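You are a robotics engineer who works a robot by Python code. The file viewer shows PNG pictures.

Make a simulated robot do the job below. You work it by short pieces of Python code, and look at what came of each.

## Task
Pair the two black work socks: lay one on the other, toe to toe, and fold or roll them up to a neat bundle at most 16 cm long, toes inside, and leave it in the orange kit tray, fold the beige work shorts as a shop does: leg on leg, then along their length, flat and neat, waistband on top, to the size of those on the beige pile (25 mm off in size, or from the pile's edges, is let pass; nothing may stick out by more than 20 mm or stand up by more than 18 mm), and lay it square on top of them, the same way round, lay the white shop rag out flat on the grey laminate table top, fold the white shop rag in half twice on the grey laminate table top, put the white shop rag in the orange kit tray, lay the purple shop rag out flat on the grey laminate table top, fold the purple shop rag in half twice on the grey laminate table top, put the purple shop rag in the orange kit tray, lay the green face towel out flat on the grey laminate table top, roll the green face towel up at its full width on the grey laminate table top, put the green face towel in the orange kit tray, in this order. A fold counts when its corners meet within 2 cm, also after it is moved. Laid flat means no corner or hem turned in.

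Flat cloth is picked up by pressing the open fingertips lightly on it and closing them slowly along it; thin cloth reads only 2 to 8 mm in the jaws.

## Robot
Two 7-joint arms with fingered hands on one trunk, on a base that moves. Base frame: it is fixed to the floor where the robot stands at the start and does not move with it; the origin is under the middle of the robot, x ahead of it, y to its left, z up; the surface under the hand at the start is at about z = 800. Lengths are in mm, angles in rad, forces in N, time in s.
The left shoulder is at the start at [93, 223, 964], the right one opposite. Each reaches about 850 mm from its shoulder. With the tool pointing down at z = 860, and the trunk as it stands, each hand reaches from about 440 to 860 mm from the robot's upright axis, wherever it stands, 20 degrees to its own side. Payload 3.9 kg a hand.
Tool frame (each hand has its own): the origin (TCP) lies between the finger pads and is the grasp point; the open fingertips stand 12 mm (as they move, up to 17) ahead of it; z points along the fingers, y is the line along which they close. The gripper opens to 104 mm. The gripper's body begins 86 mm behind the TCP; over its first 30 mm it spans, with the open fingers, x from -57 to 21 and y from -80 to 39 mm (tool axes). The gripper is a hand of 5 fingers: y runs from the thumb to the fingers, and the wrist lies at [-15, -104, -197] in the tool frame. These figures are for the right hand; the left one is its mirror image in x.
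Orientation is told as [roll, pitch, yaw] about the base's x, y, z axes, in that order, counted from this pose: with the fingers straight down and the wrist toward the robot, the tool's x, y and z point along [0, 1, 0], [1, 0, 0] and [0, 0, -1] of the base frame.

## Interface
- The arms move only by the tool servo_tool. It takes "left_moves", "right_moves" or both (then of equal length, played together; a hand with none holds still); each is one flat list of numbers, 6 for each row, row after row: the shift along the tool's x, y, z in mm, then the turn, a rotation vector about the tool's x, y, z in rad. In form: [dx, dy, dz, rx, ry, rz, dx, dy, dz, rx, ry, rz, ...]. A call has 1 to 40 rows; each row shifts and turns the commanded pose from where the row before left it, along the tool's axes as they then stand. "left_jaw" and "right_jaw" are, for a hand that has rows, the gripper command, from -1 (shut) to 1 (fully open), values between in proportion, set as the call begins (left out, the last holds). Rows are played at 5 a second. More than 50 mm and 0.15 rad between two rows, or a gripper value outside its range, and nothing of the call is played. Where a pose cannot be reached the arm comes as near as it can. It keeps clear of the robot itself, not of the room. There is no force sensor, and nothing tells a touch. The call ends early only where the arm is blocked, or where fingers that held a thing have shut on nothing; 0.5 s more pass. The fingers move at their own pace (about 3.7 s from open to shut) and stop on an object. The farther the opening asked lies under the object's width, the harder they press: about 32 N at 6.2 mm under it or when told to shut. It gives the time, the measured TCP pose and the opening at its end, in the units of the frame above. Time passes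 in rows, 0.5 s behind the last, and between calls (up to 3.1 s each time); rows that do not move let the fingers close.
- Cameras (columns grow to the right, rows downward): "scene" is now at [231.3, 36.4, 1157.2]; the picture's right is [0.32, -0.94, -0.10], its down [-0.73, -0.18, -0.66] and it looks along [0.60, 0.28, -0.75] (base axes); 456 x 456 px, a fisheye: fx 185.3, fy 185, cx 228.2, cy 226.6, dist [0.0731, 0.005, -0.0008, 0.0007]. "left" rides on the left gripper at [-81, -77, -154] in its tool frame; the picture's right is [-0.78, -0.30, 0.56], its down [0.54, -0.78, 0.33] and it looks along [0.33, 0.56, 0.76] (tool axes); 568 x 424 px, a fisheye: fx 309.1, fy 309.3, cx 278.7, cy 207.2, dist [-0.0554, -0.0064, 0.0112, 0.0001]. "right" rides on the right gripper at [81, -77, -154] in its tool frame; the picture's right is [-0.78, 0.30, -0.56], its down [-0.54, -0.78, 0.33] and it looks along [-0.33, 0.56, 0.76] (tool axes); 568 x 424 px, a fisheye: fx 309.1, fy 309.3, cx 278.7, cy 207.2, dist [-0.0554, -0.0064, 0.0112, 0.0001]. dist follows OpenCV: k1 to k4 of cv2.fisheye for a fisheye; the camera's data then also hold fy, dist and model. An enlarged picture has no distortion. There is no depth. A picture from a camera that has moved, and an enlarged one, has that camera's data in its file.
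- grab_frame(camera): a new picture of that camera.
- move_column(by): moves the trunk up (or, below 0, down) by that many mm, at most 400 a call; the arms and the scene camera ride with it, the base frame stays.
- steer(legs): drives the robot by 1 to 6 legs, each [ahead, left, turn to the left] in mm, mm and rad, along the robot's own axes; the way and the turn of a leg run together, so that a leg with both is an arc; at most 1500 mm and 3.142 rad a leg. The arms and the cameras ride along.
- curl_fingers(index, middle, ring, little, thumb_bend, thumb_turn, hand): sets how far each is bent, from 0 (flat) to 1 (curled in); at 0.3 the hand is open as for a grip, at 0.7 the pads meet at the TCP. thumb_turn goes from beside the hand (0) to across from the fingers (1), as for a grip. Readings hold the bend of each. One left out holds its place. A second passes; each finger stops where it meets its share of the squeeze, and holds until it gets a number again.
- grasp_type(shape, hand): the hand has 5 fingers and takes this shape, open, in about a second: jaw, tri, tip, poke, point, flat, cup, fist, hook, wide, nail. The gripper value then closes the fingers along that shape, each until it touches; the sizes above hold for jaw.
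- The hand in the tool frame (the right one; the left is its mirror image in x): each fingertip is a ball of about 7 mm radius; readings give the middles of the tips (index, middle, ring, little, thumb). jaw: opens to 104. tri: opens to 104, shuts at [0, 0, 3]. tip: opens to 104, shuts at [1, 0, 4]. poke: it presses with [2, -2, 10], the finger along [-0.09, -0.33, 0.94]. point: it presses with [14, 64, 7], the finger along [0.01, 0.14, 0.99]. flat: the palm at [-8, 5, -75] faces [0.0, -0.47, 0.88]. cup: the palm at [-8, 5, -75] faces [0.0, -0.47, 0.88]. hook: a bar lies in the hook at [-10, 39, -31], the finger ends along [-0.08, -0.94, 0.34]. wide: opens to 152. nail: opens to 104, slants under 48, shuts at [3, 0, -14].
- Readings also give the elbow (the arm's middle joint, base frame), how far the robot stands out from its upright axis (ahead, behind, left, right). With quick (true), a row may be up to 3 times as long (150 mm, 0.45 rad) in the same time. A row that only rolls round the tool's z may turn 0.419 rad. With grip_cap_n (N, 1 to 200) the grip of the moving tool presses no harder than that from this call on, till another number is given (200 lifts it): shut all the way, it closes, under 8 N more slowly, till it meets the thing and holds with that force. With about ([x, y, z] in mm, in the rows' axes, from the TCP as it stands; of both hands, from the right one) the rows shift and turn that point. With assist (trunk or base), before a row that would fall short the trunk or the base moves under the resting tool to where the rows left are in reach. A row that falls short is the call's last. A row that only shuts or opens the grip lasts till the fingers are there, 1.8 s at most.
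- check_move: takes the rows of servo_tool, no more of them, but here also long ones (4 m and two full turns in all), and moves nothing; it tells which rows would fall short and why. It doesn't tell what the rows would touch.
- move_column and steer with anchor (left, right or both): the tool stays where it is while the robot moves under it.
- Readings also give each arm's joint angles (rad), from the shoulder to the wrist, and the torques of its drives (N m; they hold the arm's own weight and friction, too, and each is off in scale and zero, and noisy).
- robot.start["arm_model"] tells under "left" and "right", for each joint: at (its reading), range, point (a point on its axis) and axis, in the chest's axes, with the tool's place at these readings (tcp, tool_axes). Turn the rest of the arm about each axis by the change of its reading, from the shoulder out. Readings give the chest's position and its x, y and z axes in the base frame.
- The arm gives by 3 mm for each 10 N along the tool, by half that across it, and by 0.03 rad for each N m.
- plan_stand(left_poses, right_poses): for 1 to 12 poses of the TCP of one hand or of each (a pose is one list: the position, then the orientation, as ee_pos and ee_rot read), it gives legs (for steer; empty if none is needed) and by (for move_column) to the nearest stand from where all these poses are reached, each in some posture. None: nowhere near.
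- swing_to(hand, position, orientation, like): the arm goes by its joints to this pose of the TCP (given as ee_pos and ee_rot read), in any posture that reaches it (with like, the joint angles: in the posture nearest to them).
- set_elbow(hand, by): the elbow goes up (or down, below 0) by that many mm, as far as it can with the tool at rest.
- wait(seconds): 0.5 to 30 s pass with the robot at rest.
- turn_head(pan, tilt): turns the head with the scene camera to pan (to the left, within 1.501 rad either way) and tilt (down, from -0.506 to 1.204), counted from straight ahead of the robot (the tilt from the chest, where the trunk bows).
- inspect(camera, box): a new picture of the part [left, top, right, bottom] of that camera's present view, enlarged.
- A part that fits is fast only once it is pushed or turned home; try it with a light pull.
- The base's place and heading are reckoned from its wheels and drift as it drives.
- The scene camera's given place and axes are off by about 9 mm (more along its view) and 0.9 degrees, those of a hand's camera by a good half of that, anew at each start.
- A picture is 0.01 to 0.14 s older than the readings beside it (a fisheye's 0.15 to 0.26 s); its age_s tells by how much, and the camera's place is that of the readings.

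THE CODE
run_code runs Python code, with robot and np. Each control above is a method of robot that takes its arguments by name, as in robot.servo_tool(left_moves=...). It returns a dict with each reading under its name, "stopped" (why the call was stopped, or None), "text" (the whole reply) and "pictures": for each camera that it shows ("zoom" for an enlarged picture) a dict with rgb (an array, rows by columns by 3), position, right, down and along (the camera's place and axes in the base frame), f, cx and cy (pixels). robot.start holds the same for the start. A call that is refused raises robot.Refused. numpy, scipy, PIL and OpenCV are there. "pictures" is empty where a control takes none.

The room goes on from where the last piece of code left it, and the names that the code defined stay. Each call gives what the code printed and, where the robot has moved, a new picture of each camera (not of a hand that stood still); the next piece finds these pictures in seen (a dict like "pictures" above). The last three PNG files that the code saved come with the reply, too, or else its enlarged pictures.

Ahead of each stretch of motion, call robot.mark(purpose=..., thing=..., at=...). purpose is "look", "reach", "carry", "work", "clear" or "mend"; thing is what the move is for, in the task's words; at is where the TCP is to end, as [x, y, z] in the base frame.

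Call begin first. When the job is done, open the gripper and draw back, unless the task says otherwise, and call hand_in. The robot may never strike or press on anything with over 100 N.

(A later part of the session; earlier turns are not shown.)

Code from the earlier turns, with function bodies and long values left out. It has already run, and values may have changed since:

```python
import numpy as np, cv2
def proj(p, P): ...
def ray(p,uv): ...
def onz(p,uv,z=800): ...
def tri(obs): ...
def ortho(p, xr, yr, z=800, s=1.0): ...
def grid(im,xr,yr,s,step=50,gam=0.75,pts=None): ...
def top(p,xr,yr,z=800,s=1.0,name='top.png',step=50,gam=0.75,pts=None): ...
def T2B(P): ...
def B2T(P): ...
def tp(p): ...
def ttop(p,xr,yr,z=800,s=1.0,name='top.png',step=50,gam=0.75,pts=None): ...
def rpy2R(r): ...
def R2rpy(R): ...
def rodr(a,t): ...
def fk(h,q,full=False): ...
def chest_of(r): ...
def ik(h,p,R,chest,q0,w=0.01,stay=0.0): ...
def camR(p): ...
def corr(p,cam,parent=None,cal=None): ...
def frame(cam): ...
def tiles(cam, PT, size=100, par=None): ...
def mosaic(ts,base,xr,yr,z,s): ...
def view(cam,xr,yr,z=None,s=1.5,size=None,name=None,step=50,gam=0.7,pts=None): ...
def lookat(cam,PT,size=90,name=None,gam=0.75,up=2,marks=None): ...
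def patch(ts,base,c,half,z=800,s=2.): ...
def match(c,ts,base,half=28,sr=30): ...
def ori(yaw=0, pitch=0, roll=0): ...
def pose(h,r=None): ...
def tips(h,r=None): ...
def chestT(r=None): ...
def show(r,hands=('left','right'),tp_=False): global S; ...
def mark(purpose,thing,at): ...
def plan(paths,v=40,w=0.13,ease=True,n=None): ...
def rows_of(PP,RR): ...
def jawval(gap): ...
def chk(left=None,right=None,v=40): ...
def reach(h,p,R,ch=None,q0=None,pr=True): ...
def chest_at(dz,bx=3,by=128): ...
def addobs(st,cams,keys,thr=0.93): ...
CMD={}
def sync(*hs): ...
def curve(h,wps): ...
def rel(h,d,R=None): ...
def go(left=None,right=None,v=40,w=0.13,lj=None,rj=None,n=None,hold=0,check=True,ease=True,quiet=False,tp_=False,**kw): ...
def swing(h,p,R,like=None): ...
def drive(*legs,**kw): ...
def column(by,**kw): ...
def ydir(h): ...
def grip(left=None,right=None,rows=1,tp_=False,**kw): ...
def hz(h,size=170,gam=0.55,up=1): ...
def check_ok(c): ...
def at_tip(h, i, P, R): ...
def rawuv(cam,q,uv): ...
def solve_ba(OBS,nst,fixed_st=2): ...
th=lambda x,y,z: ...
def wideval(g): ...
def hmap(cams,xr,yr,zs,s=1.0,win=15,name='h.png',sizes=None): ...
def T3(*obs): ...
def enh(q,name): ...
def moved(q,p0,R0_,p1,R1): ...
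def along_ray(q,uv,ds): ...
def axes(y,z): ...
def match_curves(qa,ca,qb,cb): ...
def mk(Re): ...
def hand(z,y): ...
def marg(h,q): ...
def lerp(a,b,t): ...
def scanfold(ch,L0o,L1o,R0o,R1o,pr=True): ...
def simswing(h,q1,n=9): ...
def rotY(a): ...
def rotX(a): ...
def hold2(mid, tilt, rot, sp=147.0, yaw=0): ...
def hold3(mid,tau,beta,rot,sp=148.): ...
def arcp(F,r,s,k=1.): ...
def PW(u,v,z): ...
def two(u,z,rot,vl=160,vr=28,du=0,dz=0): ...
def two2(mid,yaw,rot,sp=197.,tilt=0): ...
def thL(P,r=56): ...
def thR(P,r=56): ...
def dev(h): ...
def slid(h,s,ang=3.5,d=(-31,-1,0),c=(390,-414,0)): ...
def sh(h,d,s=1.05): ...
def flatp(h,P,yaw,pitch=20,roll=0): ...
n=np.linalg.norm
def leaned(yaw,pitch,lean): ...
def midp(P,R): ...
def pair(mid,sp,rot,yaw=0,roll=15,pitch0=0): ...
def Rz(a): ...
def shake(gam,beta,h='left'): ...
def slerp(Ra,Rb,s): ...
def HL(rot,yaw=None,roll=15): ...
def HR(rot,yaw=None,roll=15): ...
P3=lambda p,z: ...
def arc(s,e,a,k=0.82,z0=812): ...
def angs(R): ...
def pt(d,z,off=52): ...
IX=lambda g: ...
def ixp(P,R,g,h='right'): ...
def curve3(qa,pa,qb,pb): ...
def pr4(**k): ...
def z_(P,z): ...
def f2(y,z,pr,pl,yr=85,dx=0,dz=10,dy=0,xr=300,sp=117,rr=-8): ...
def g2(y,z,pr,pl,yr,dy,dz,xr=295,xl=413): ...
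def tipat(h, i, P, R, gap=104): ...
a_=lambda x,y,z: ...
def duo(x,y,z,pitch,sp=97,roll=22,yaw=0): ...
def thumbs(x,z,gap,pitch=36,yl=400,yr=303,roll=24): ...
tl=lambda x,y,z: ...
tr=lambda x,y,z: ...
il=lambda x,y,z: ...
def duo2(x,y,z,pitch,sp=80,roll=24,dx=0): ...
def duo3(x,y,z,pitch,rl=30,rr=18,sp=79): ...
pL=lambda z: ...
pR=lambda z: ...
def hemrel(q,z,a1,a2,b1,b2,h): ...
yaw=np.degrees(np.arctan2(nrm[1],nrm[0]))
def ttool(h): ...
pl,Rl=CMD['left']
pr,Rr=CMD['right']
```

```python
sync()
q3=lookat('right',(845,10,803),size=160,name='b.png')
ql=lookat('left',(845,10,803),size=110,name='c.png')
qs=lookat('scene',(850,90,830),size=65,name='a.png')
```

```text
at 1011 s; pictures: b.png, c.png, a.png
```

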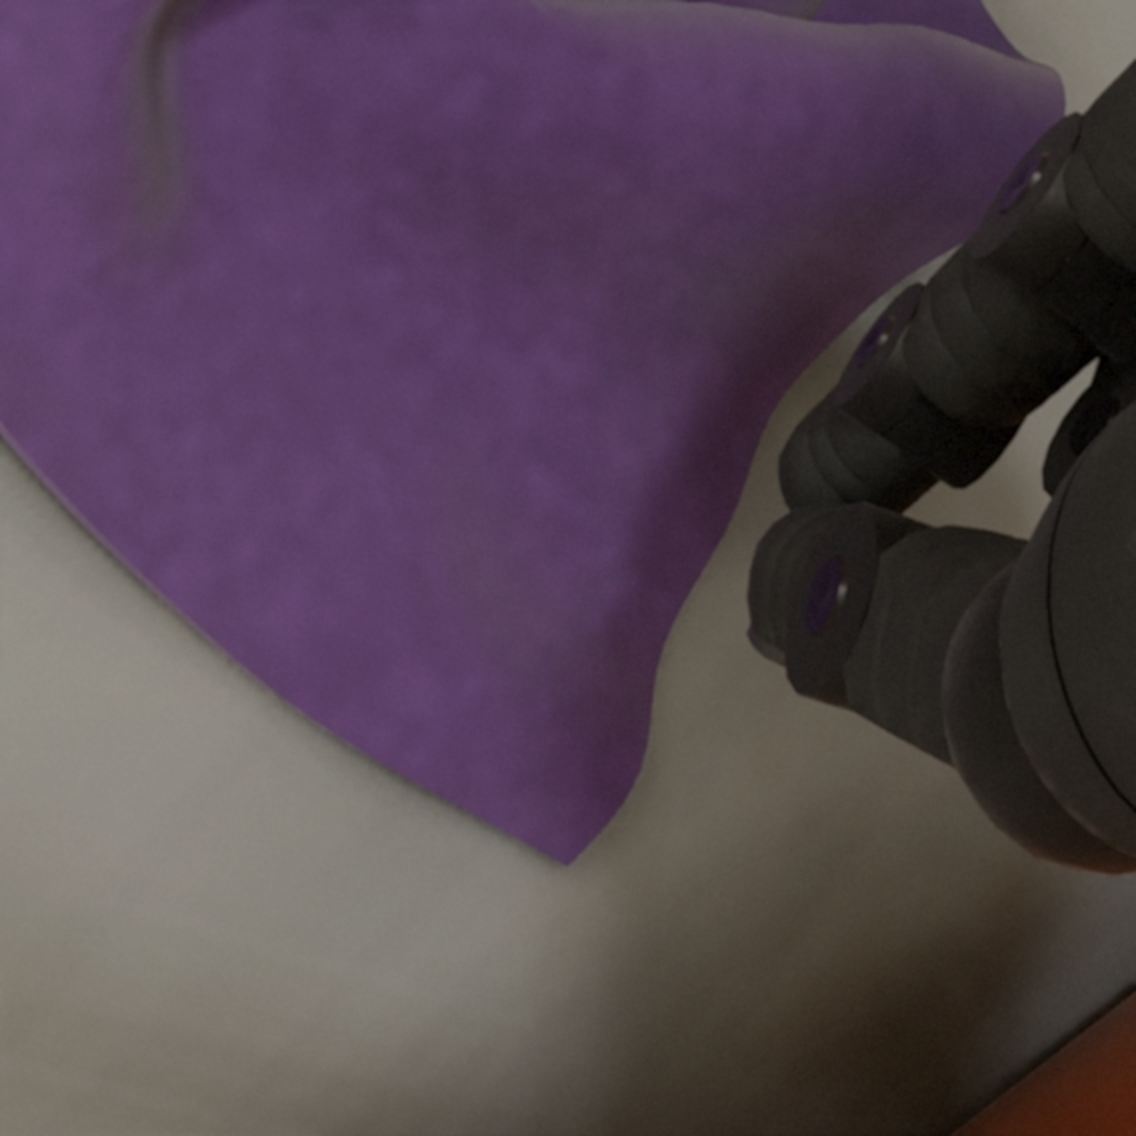

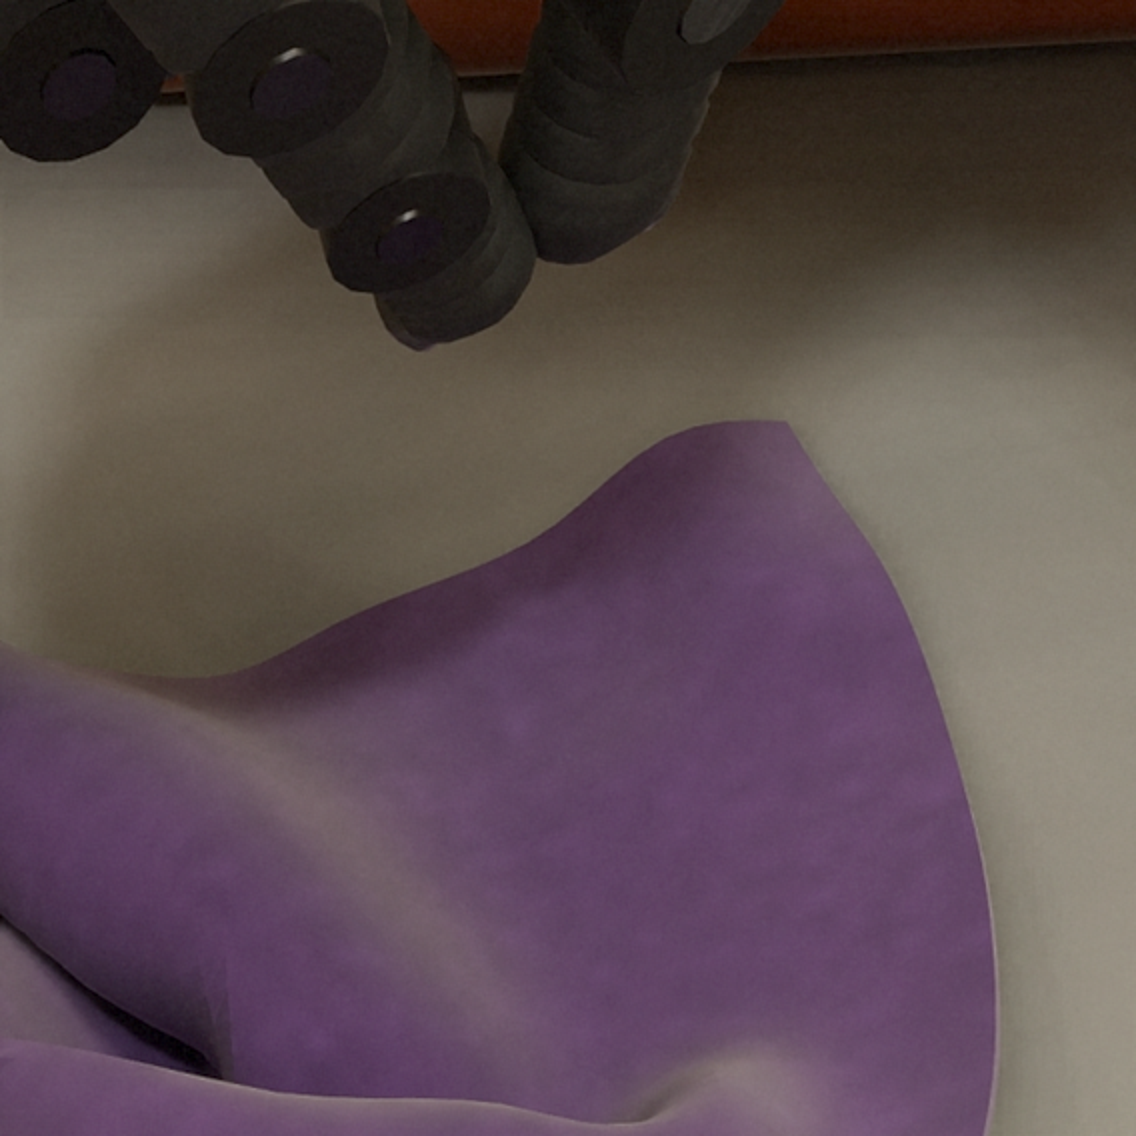

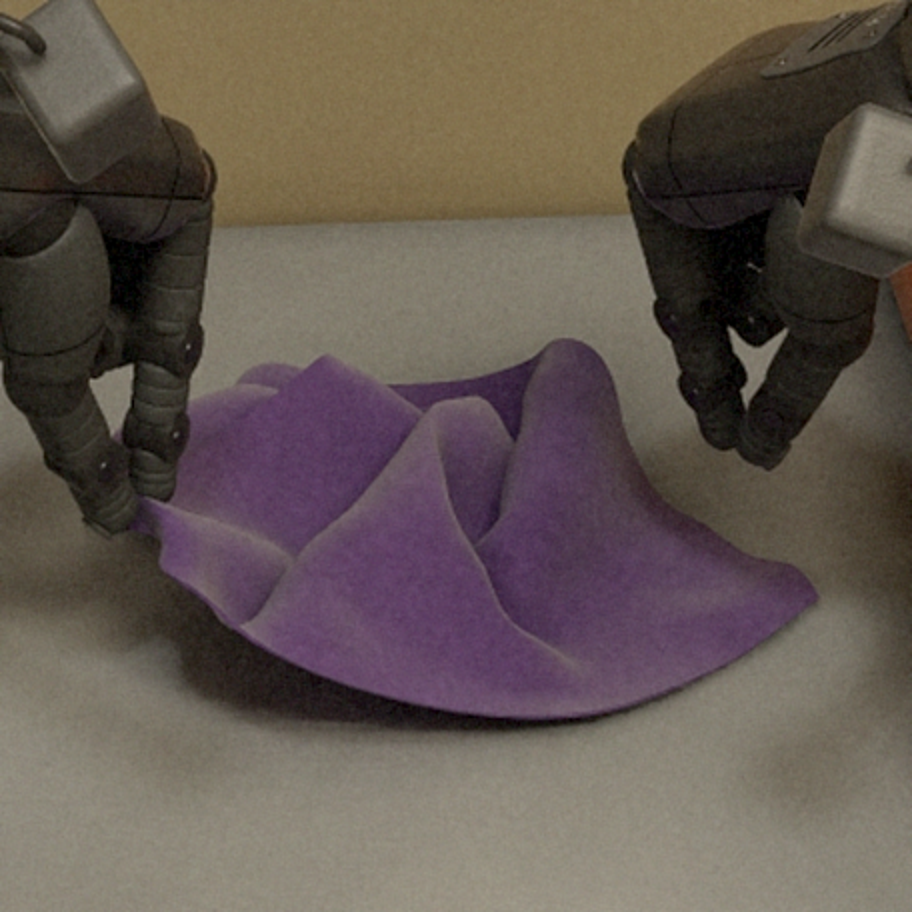

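```python
C=T3((ql,(787,421)),(q3,(568,865)),(qs,(818,597))); print(C)
a=onz(q3,(568,865),800); b=onz(q3,(300,712),800); c=onz(q3,(745,490),800)
d=(b-a)[:2]/n((b-a)[:2]); e=(c-a)[:2]/n((c-a)[:2]); nrm=np.array([d[1],-d[0]]); yaw=np.degrees(np.arctan2(e[1],e[0]))
print(a,d,e,yaw,np.degrees(np.arctan2(nrm[1],nrm[0])))
print(curve3(q3,[(630,795),(650,730),(680,610),(745,490),(790,385)],ql,[(787,421),(730,421),(670,436),(600,485),(530,543),(440,582),(360,612),(260,662),(200,677)]))
yaw=(yaw+np.degrees(np.arctan2(nrm[1],nrm[0])))/2; e2=np.array([np.cos(np.radians(yaw)),np.sin(np.radians(yaw))])
cr=a[:2]+16*d+21*e2; RrP=ori(yaw,-0.9,-8)
print(cr,chk(right=[pR(825),pR(804.5)])['text'][:100])
mark('mend','purple shop rag',pR(804.5)[0])
go(right=[pR(838),pR(818)],n=7,hold=2,rj=jawval(40))
print(ttool('right'),tips('right')[[0,4]])
q3=lookat('right',(845,10,803),size=160,name='b.png')
ql=lookat('left',(845,10,803),size=110,name='c.png')
```

```text
[826.5 -23.6 801.8] [0.3 1.2 1.2]
[826.48 -23.63 801.81]
[827.12 -25.1  800.  ] [-0.7   0.72] [0.77 0.64] 39.63574427855537 44.256101732060664
(630, 795) [835.3 -20.1 803.9] 0.08
(650, 730) [840.  -14.  804.8] 0.0
(680, 610) [852.1  -2.3 801.1] 0.06
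(745, 490) [868.7   9.4 800. ] 0.05
(790, 385) [878.4  21.  804. ] 0.04
[[835.34 -20.13 803.89]
 [839.98 -13.96 804.82]
 [852.07  -2.25 801.06]
 [868.71   9.38 800.03]
 [878.39  21.04 803.97]]
[831.57   0.4 ] every row is in reach
right fingertips at the last pose, as now bent (base frame): [[781.0, 289.0, 8
t 1013.0 stopped None baseT [101. 121.] 0.005
  right [831.1   0.9 821.4] ypr [42.1 -0.9 -8.2] gap 39.0 q [ 1.5   0.27 -1.28  0.75  1.34 -0.95 -0.36] el [ 463. -170. 1024.]
[[ -0.2  27.4   4. ]
 [  0.2 -28.    3.1]] [[851.92  18.65 817.03]
 [810.48 -18.1  818.75]]
at 1013 s; pictures: scene, right, b.png, c.png
```

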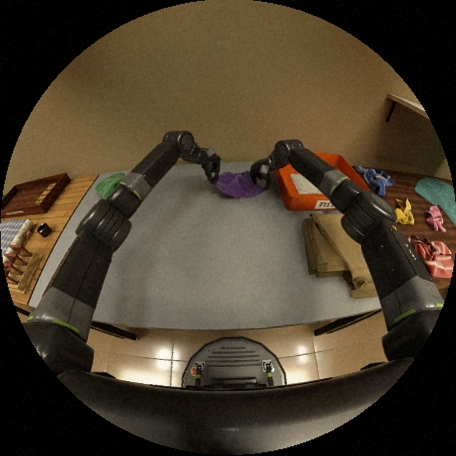

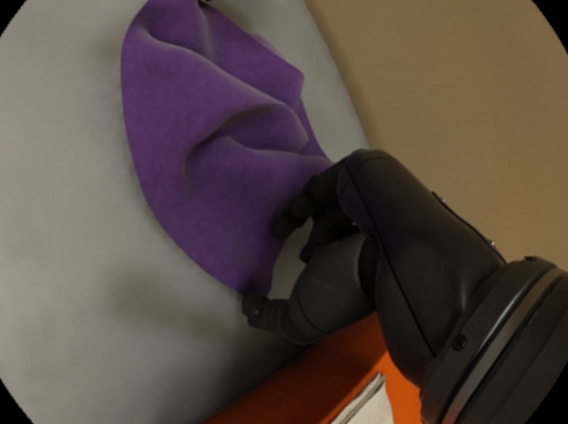

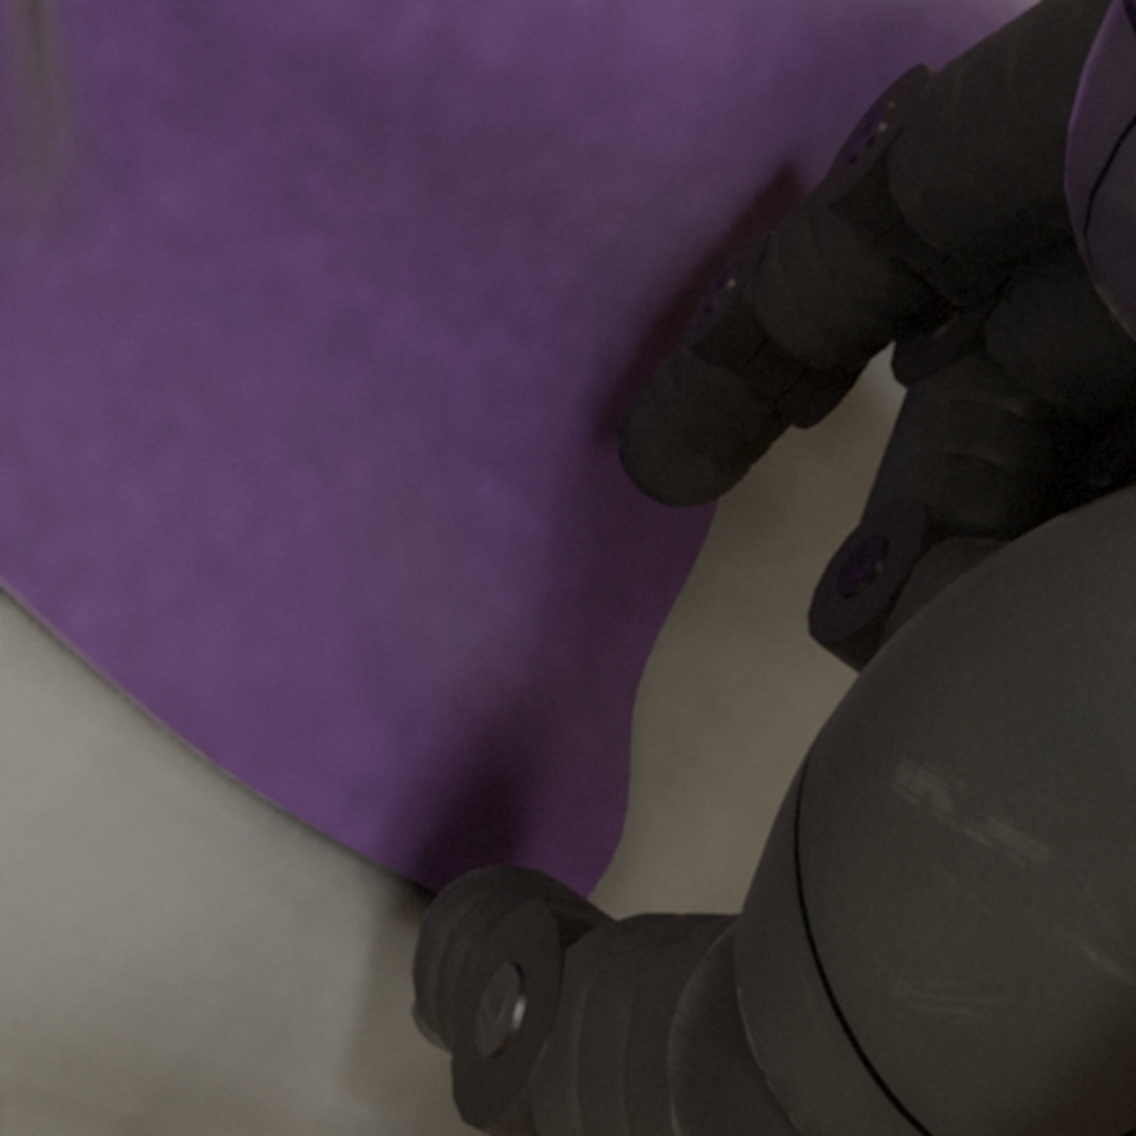

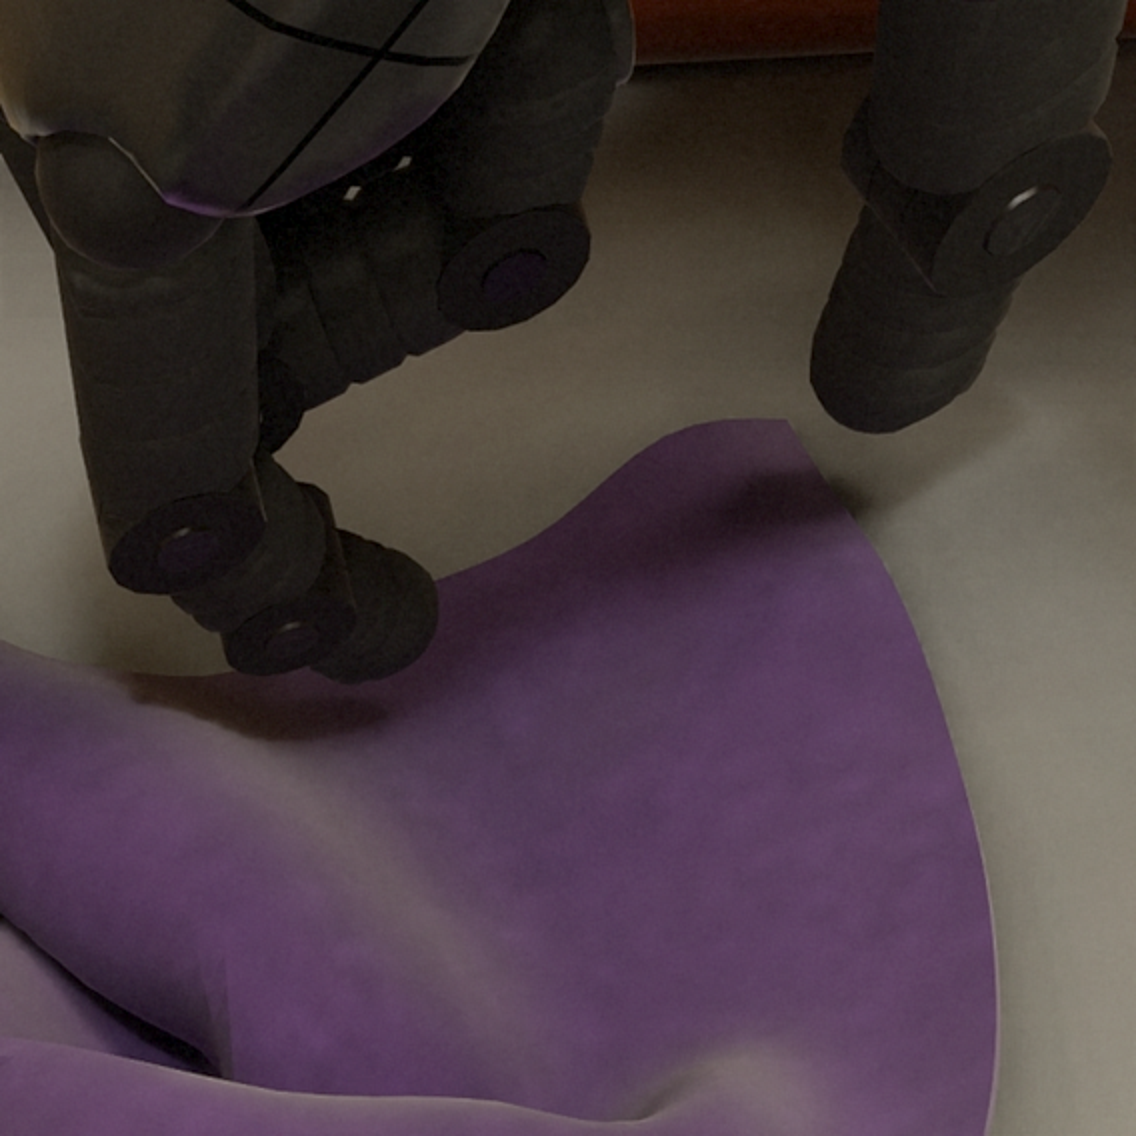

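```python
RrP=ori(yaw,-1.8,-8)
go(right=[pR(810),pR(804.7)],n=3,hold=2,quiet=True); print(ttool('right'),tips('right')[[0,4]])
grip(right=jawval(16),rows=4); print(ttool('right'),tips('right')[[0,4]])
q3=lookat('right',(835,0,803),size=160,name='b.png')
ql=lookat('left',(835,0,803),size=110,name='c.png')
```

```text
right stands off its aim by [1.1 1.3 4.8]
[[  0.   25.7   5. ]
 [  0.2 -28.    3.1]] [[851.88  18.76 807.51]
 [811.77 -16.87 810.49]]
t 1016.1 stopped None baseT [101. 121.] 0.005
  right [832.5   1.9 811.4] ypr [42.1 -1.5 -8.1] gap 15.3 q [ 1.49  0.25 -1.27  0.7   1.34 -0.94 -0.39] el [ 463. -162. 1020.]
[[-0.1  7.9  2. ]
 [ 1.5 -8.6  1.1]] [[838.53   6.88 809.23]
 [825.16  -2.9  810.32]]
at 1016 s; pictures: scene, right, b.png, c.png
```

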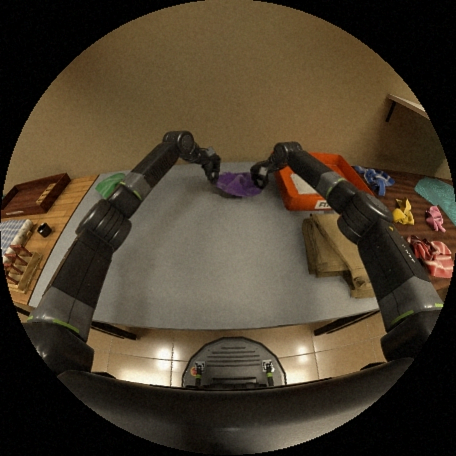

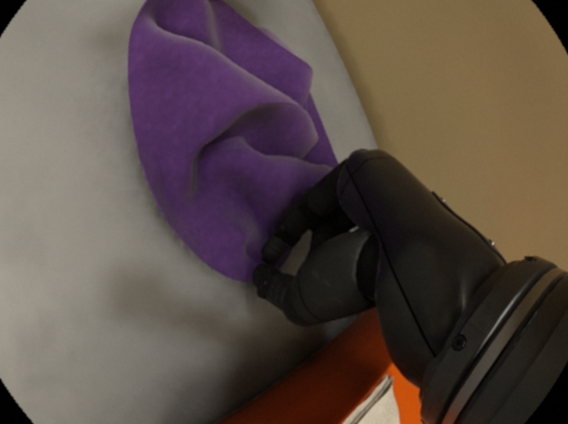

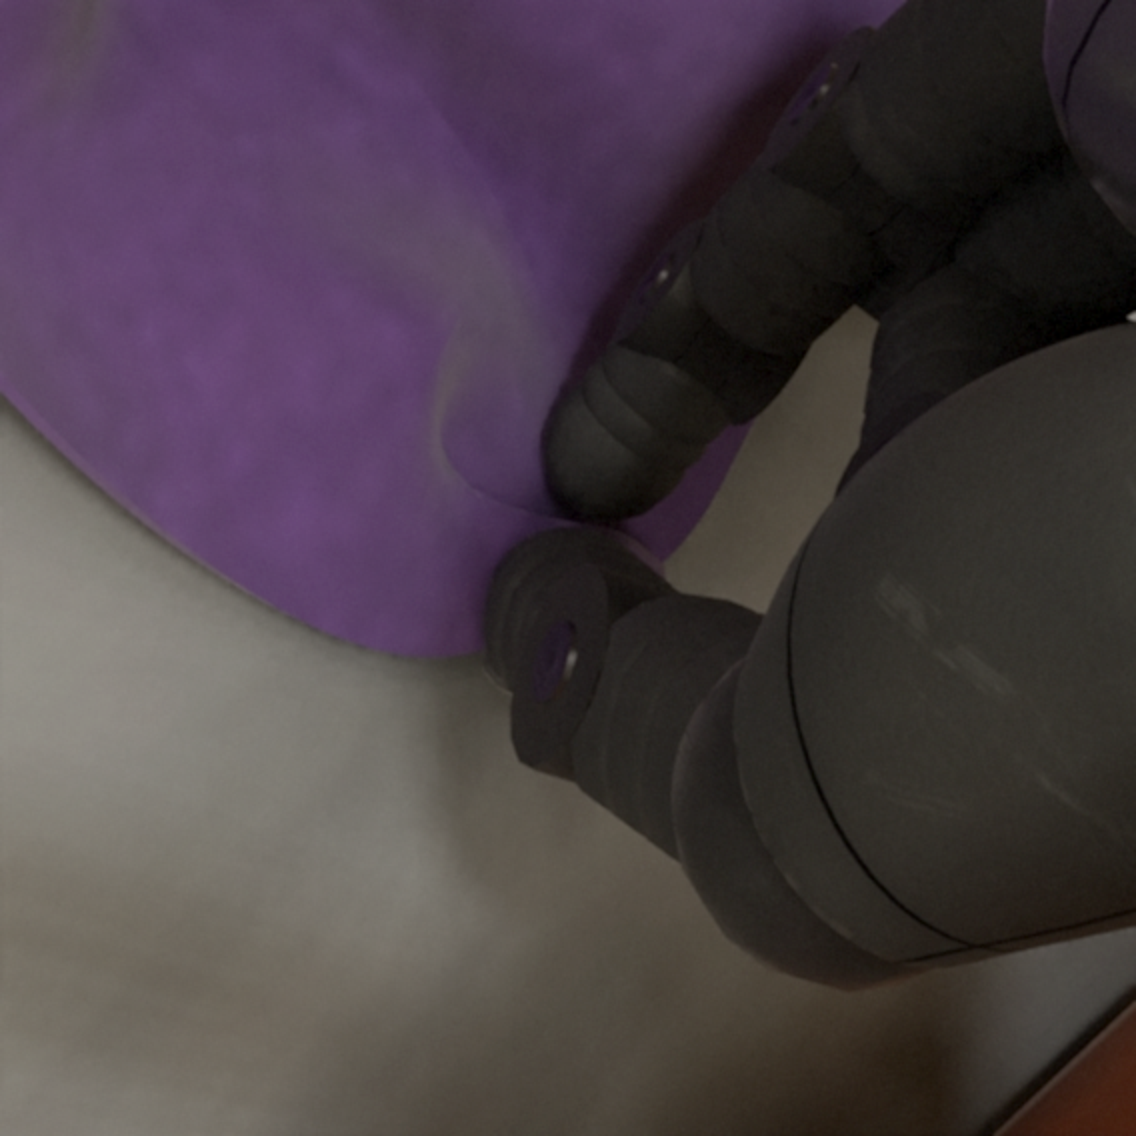

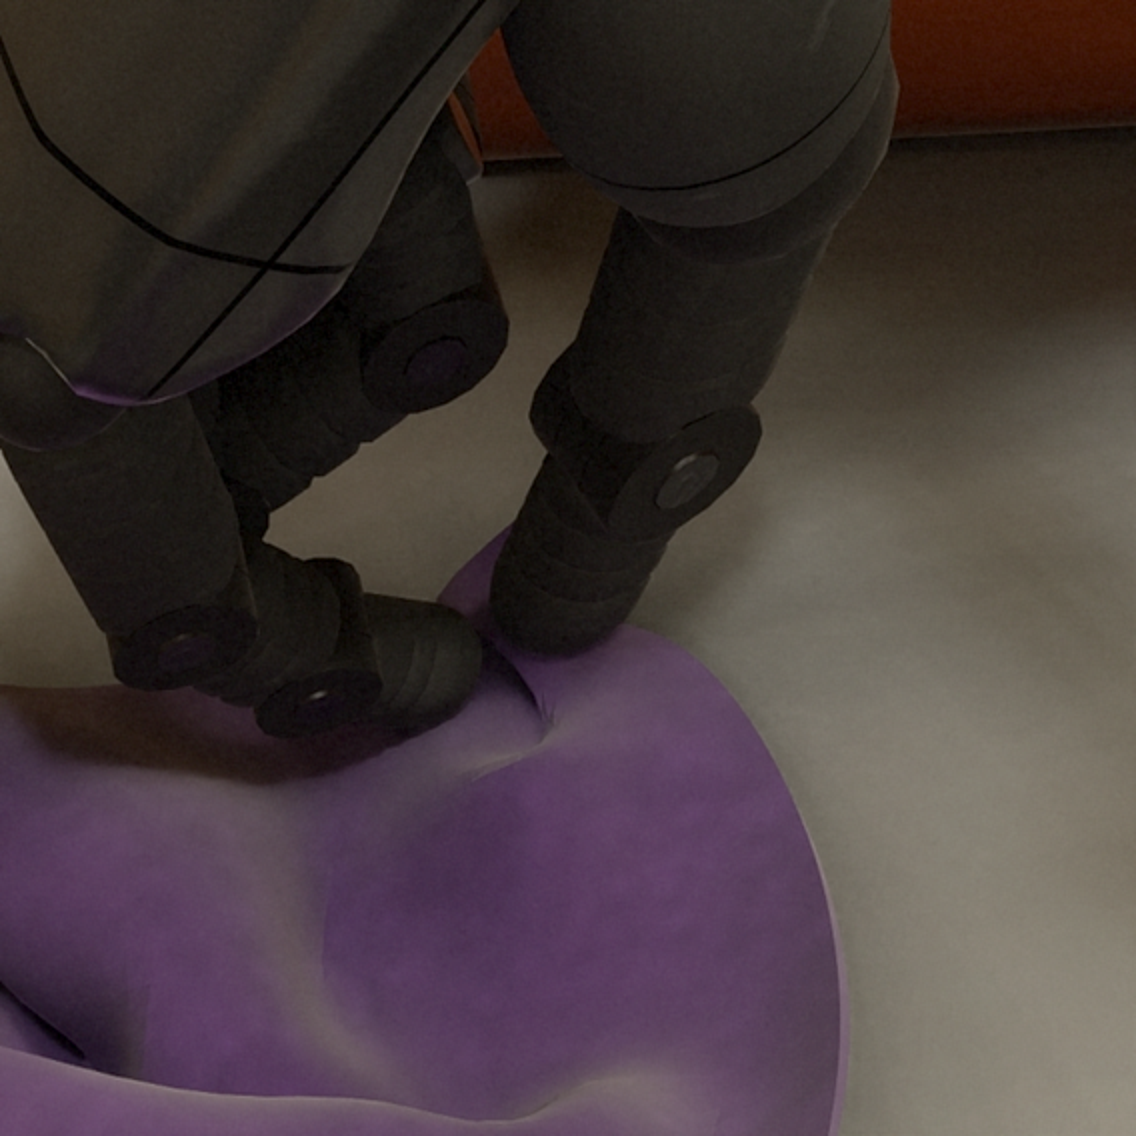

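```python
curve3(ql,[(490,637),(515,660),(545,700)],q3,[(665,565),(635,535),(600,523),(530,512),(470,488),(443,455),(440,400)])
grip(right=-1,rows=4,grip_cap_n=8); print(ttool('right'),tips('right')[[0,4]])
q3=lookat('right',(835,0,803),size=120,name='b.png')
ql=lookat('left',(835,0,803),size=80,name='c.png')
```

```text
(490, 637) [833.2   1.6 806.1] 0.09
(515, 660) [829.2   3.6 805.1] 0.09
(545, 700) [823.9   7.7 803.9] 0.03
t 1017.4 stopped None baseT [101. 121.] 0.005
  right [832.4   1.9 812.2] ypr [42.1 -1.4 -8.1] gap 9.3 q [ 1.49  0.25 -1.27  0.7   1.34 -0.94 -0.39] el [ 463. -162. 1021.]
[[ 2.4  8.   3.2]
 [ 1.2 -7.7  2.2]] [[836.94   8.67 808.5 ]
 [826.02  -2.61 810.04]]
at 1017 s; pictures: scene, right, b.png, c.png
```

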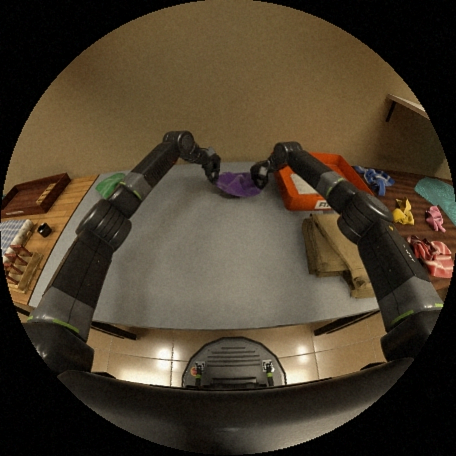

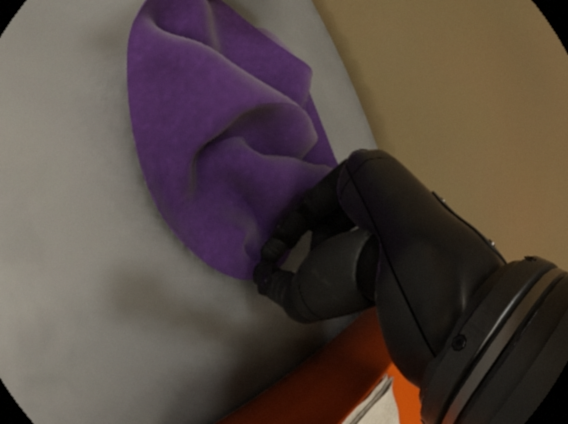

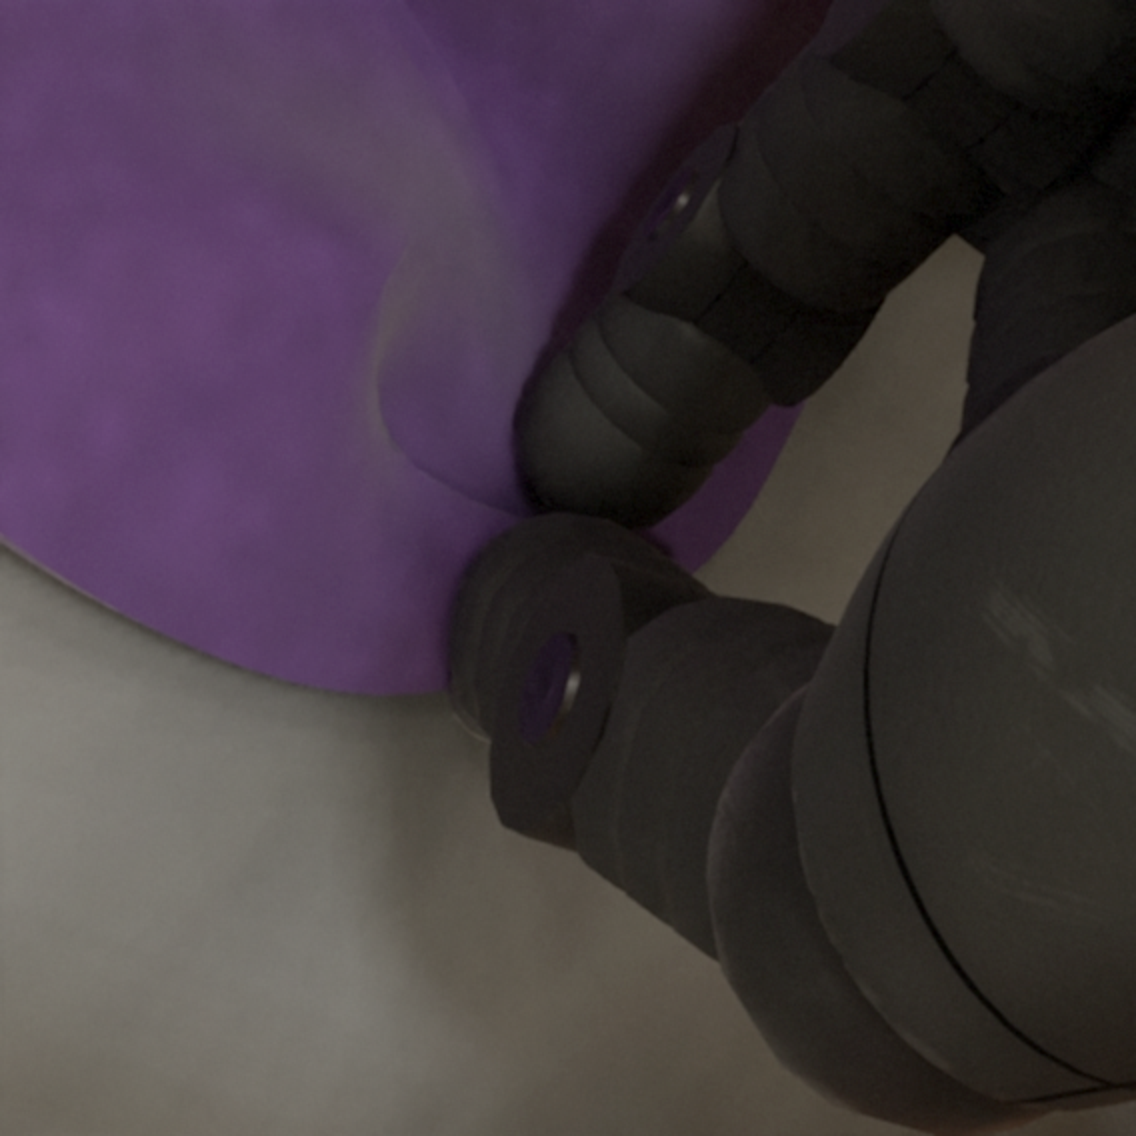

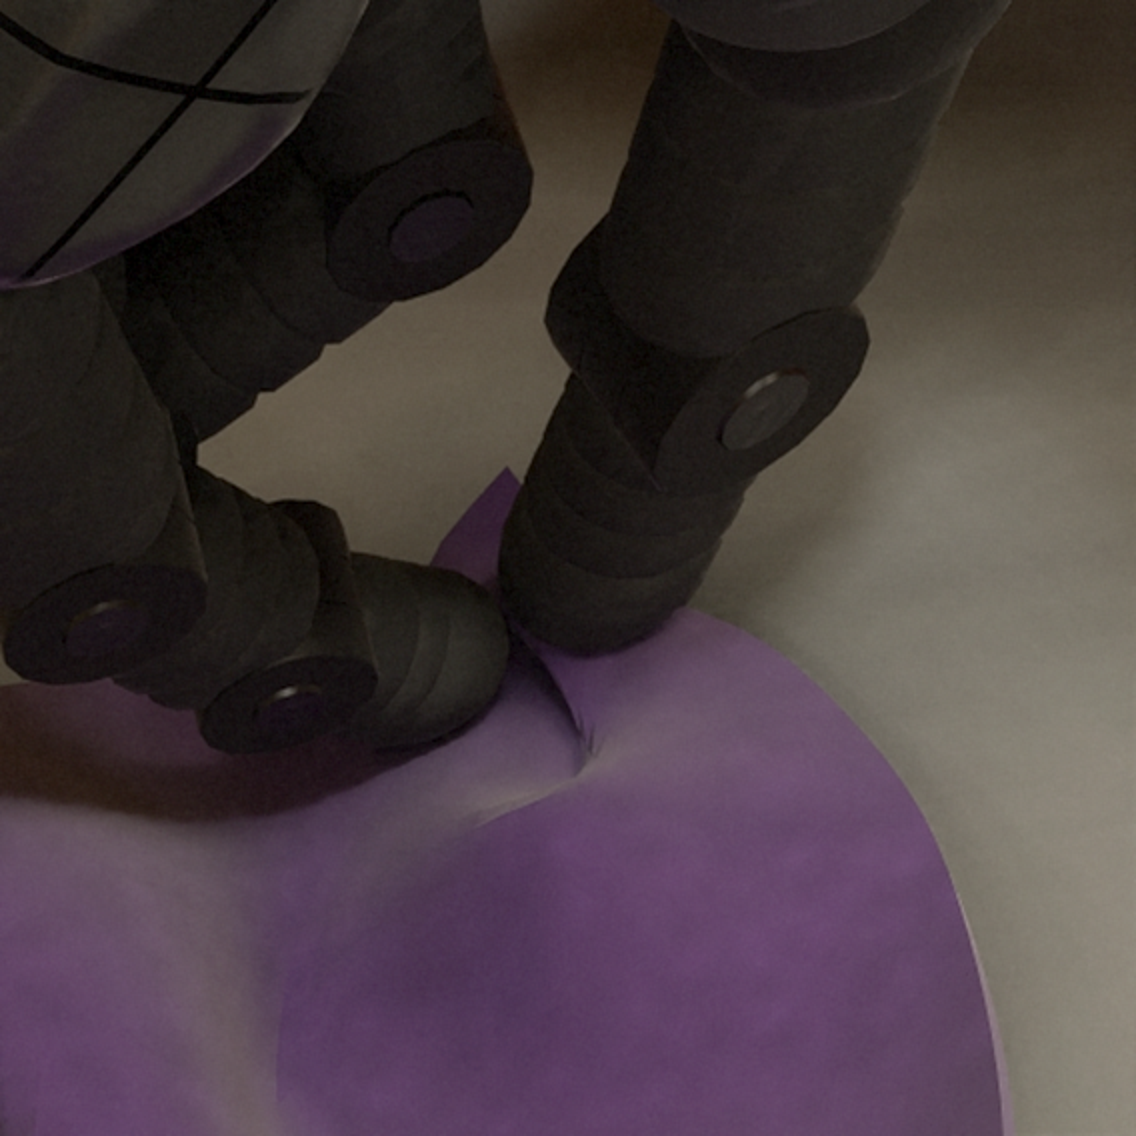

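```python
mark('work','purple shop rag',pR(820)[0])
try:
    go(right=[pR(809),pR(822)],n=6,hold=2)
except RuntimeError: sync()
print(ttool('right'),tips('right')[[0,4]])
q3=lookat('right',(835,0,808),size=140,name='b.png')
ql=lookat('left',(835,0,808),size=90,name='c.png')
```

```text
t 1019.1 stopped None baseT [101. 121.] 0.005
  right [832.    0.8 825.7] ypr [42.1 -1.8 -8. ] gap 7.5 q [ 1.51  0.26 -1.27  0.71  1.34 -0.97 -0.38] el [ 465. -165. 1027.]
[[ 1.5  7.3  3. ]
 [-1.2 -7.4  2. ]] [[836.67   6.39 822.3 ]
 [827.5   -5.31 824.12]]
at 1019 s; pictures: scene, right, b.png, c.png
```

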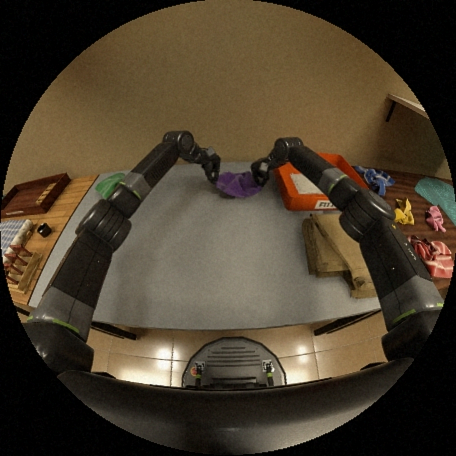

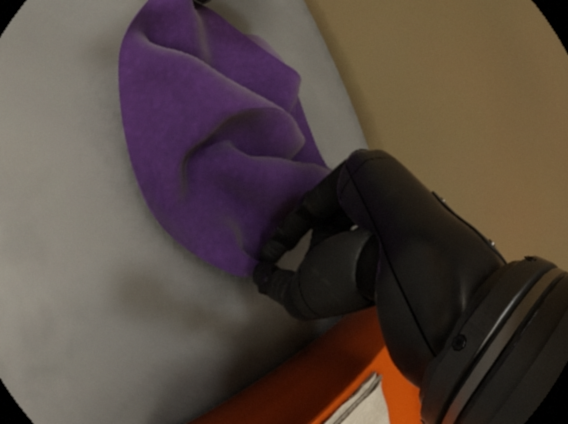

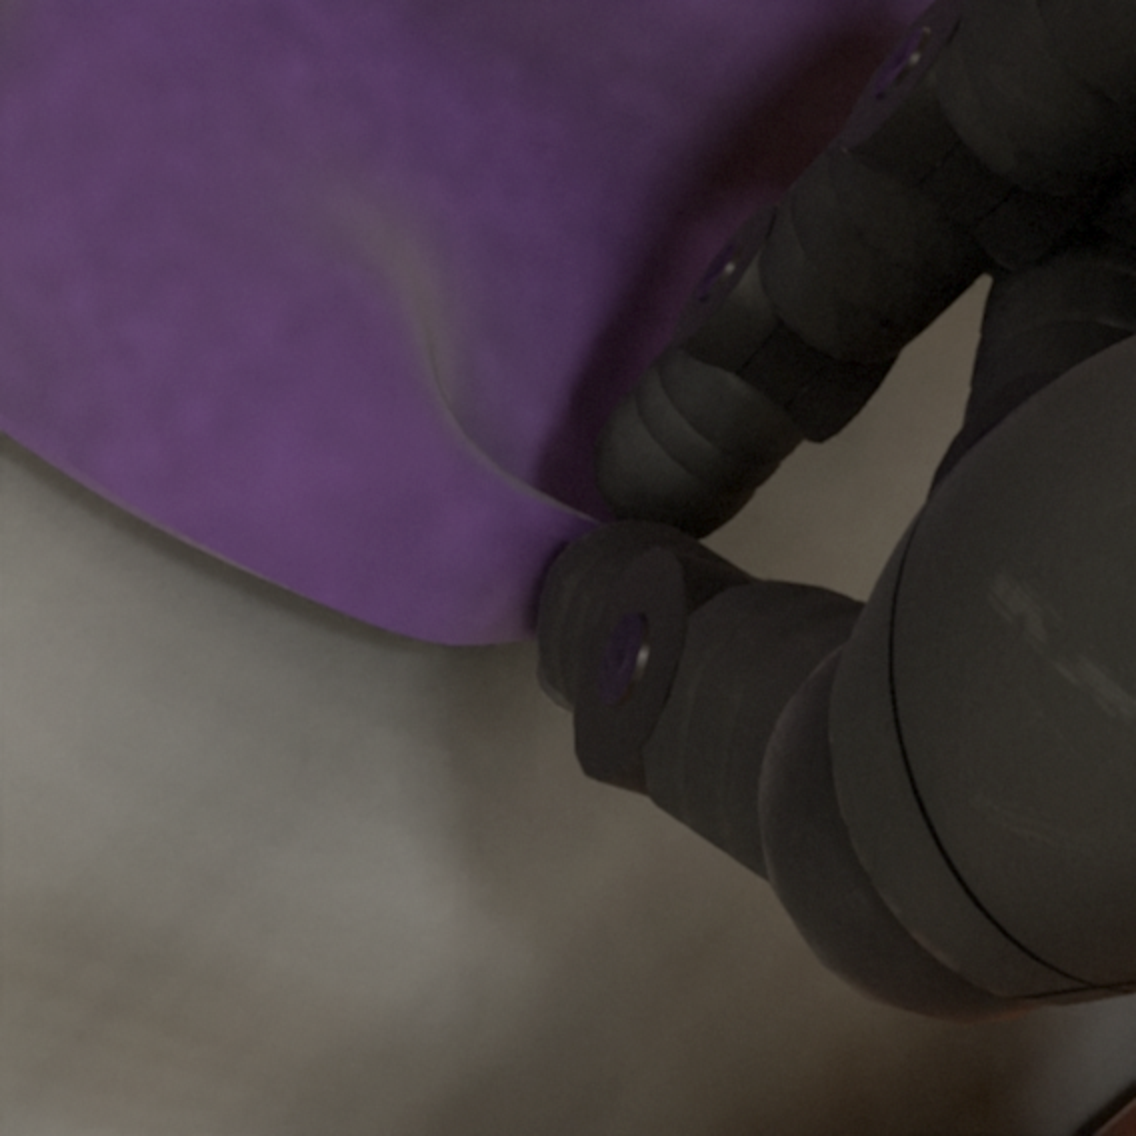

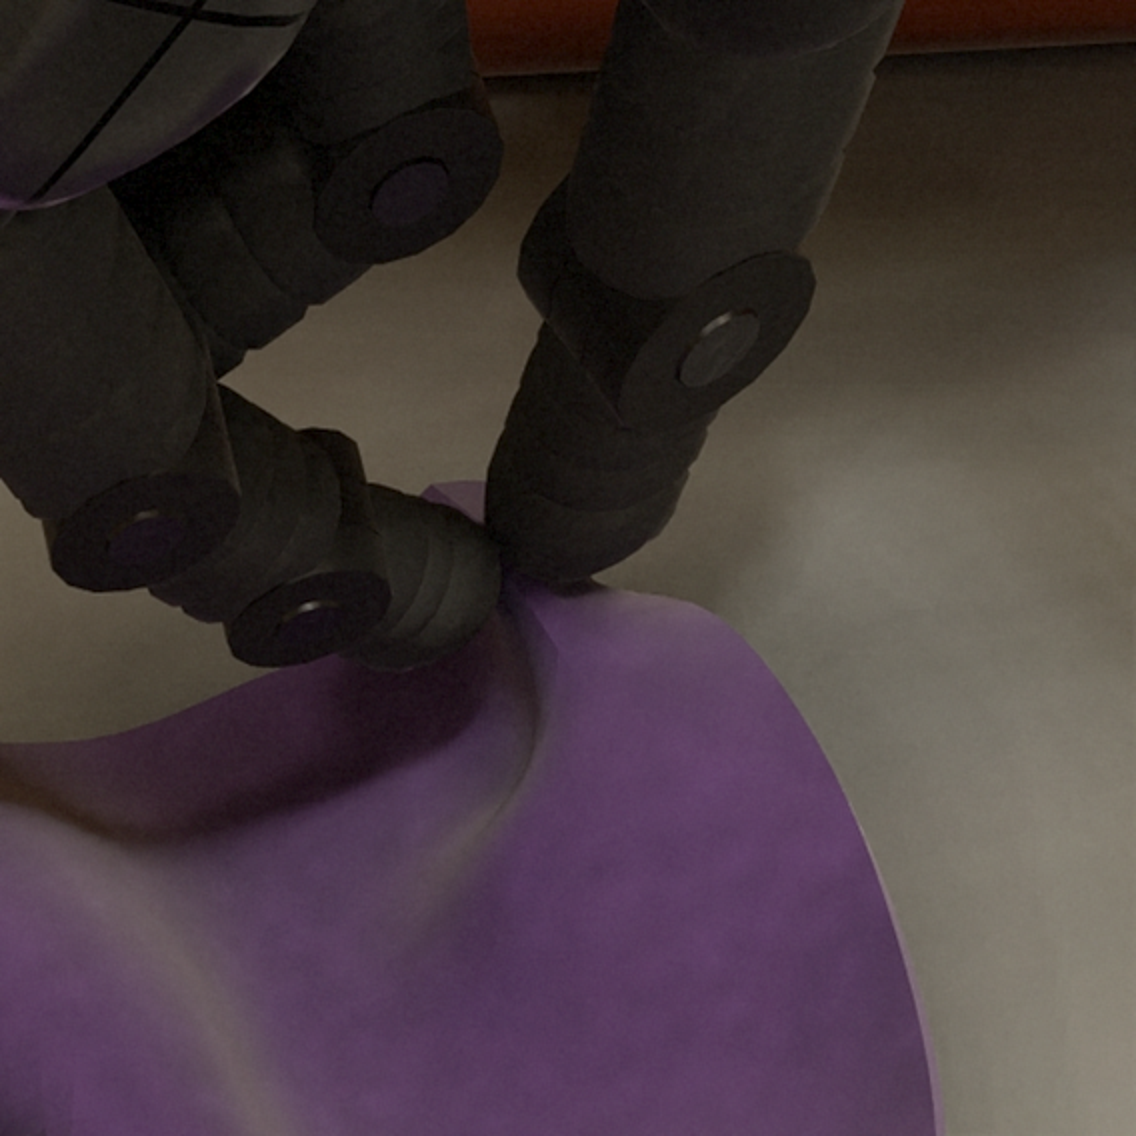

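```python
mark('work','purple shop rag',(790,-5,930))
def mp(P,R): return midp(np.array(P,float),R)
LW=[mp((803,185,872),ori(-30,5,-6)),mp((790,200,930),ori(-20,14,-8))]
RW=[mp((818,2,866),ori(36,3,-4)),mp((790,-5,930),ori(22,14,4))]
try:
    go(left=LW,right=RW,n=12,hold=2)
except RuntimeError: sync()
print(ttool('left'),ttool('right'))
q3=lookat('right',tips('left')[0],size=100,name='b.png')
ql=lookat('left',tips('right')[0],size=80,name='c.png')
qs=lookat('scene',(820,95,880),size=90,name='a.png')
```

```text
t 1022.0 stopped None baseT [101. 121.] 0.005
  left [789.6 201.2 933.7] ypr [-20.1  13.9  -8.1] gap 0.0 q [ 1.39  0.44 -0.96  1.34  0.95 -1.06  0.43] el [438. 469. 998.]
  right [788.9  -5.5 932.9] ypr [22.  14.   4.2] gap 5.7 q [ 1.52  0.6  -1.22  1.38  1.11 -0.93  0.42] el [ 425. -271. 1038.]
[[-2.1  4.7  5.1]
 [ 2.  -8.9  4. ]] [[ 1.5  7.3  3. ]
 [-1.2 -7.4  2. ]]
at 1022 s; pictures: scene, right, left, b.png, c.png, a.png
```

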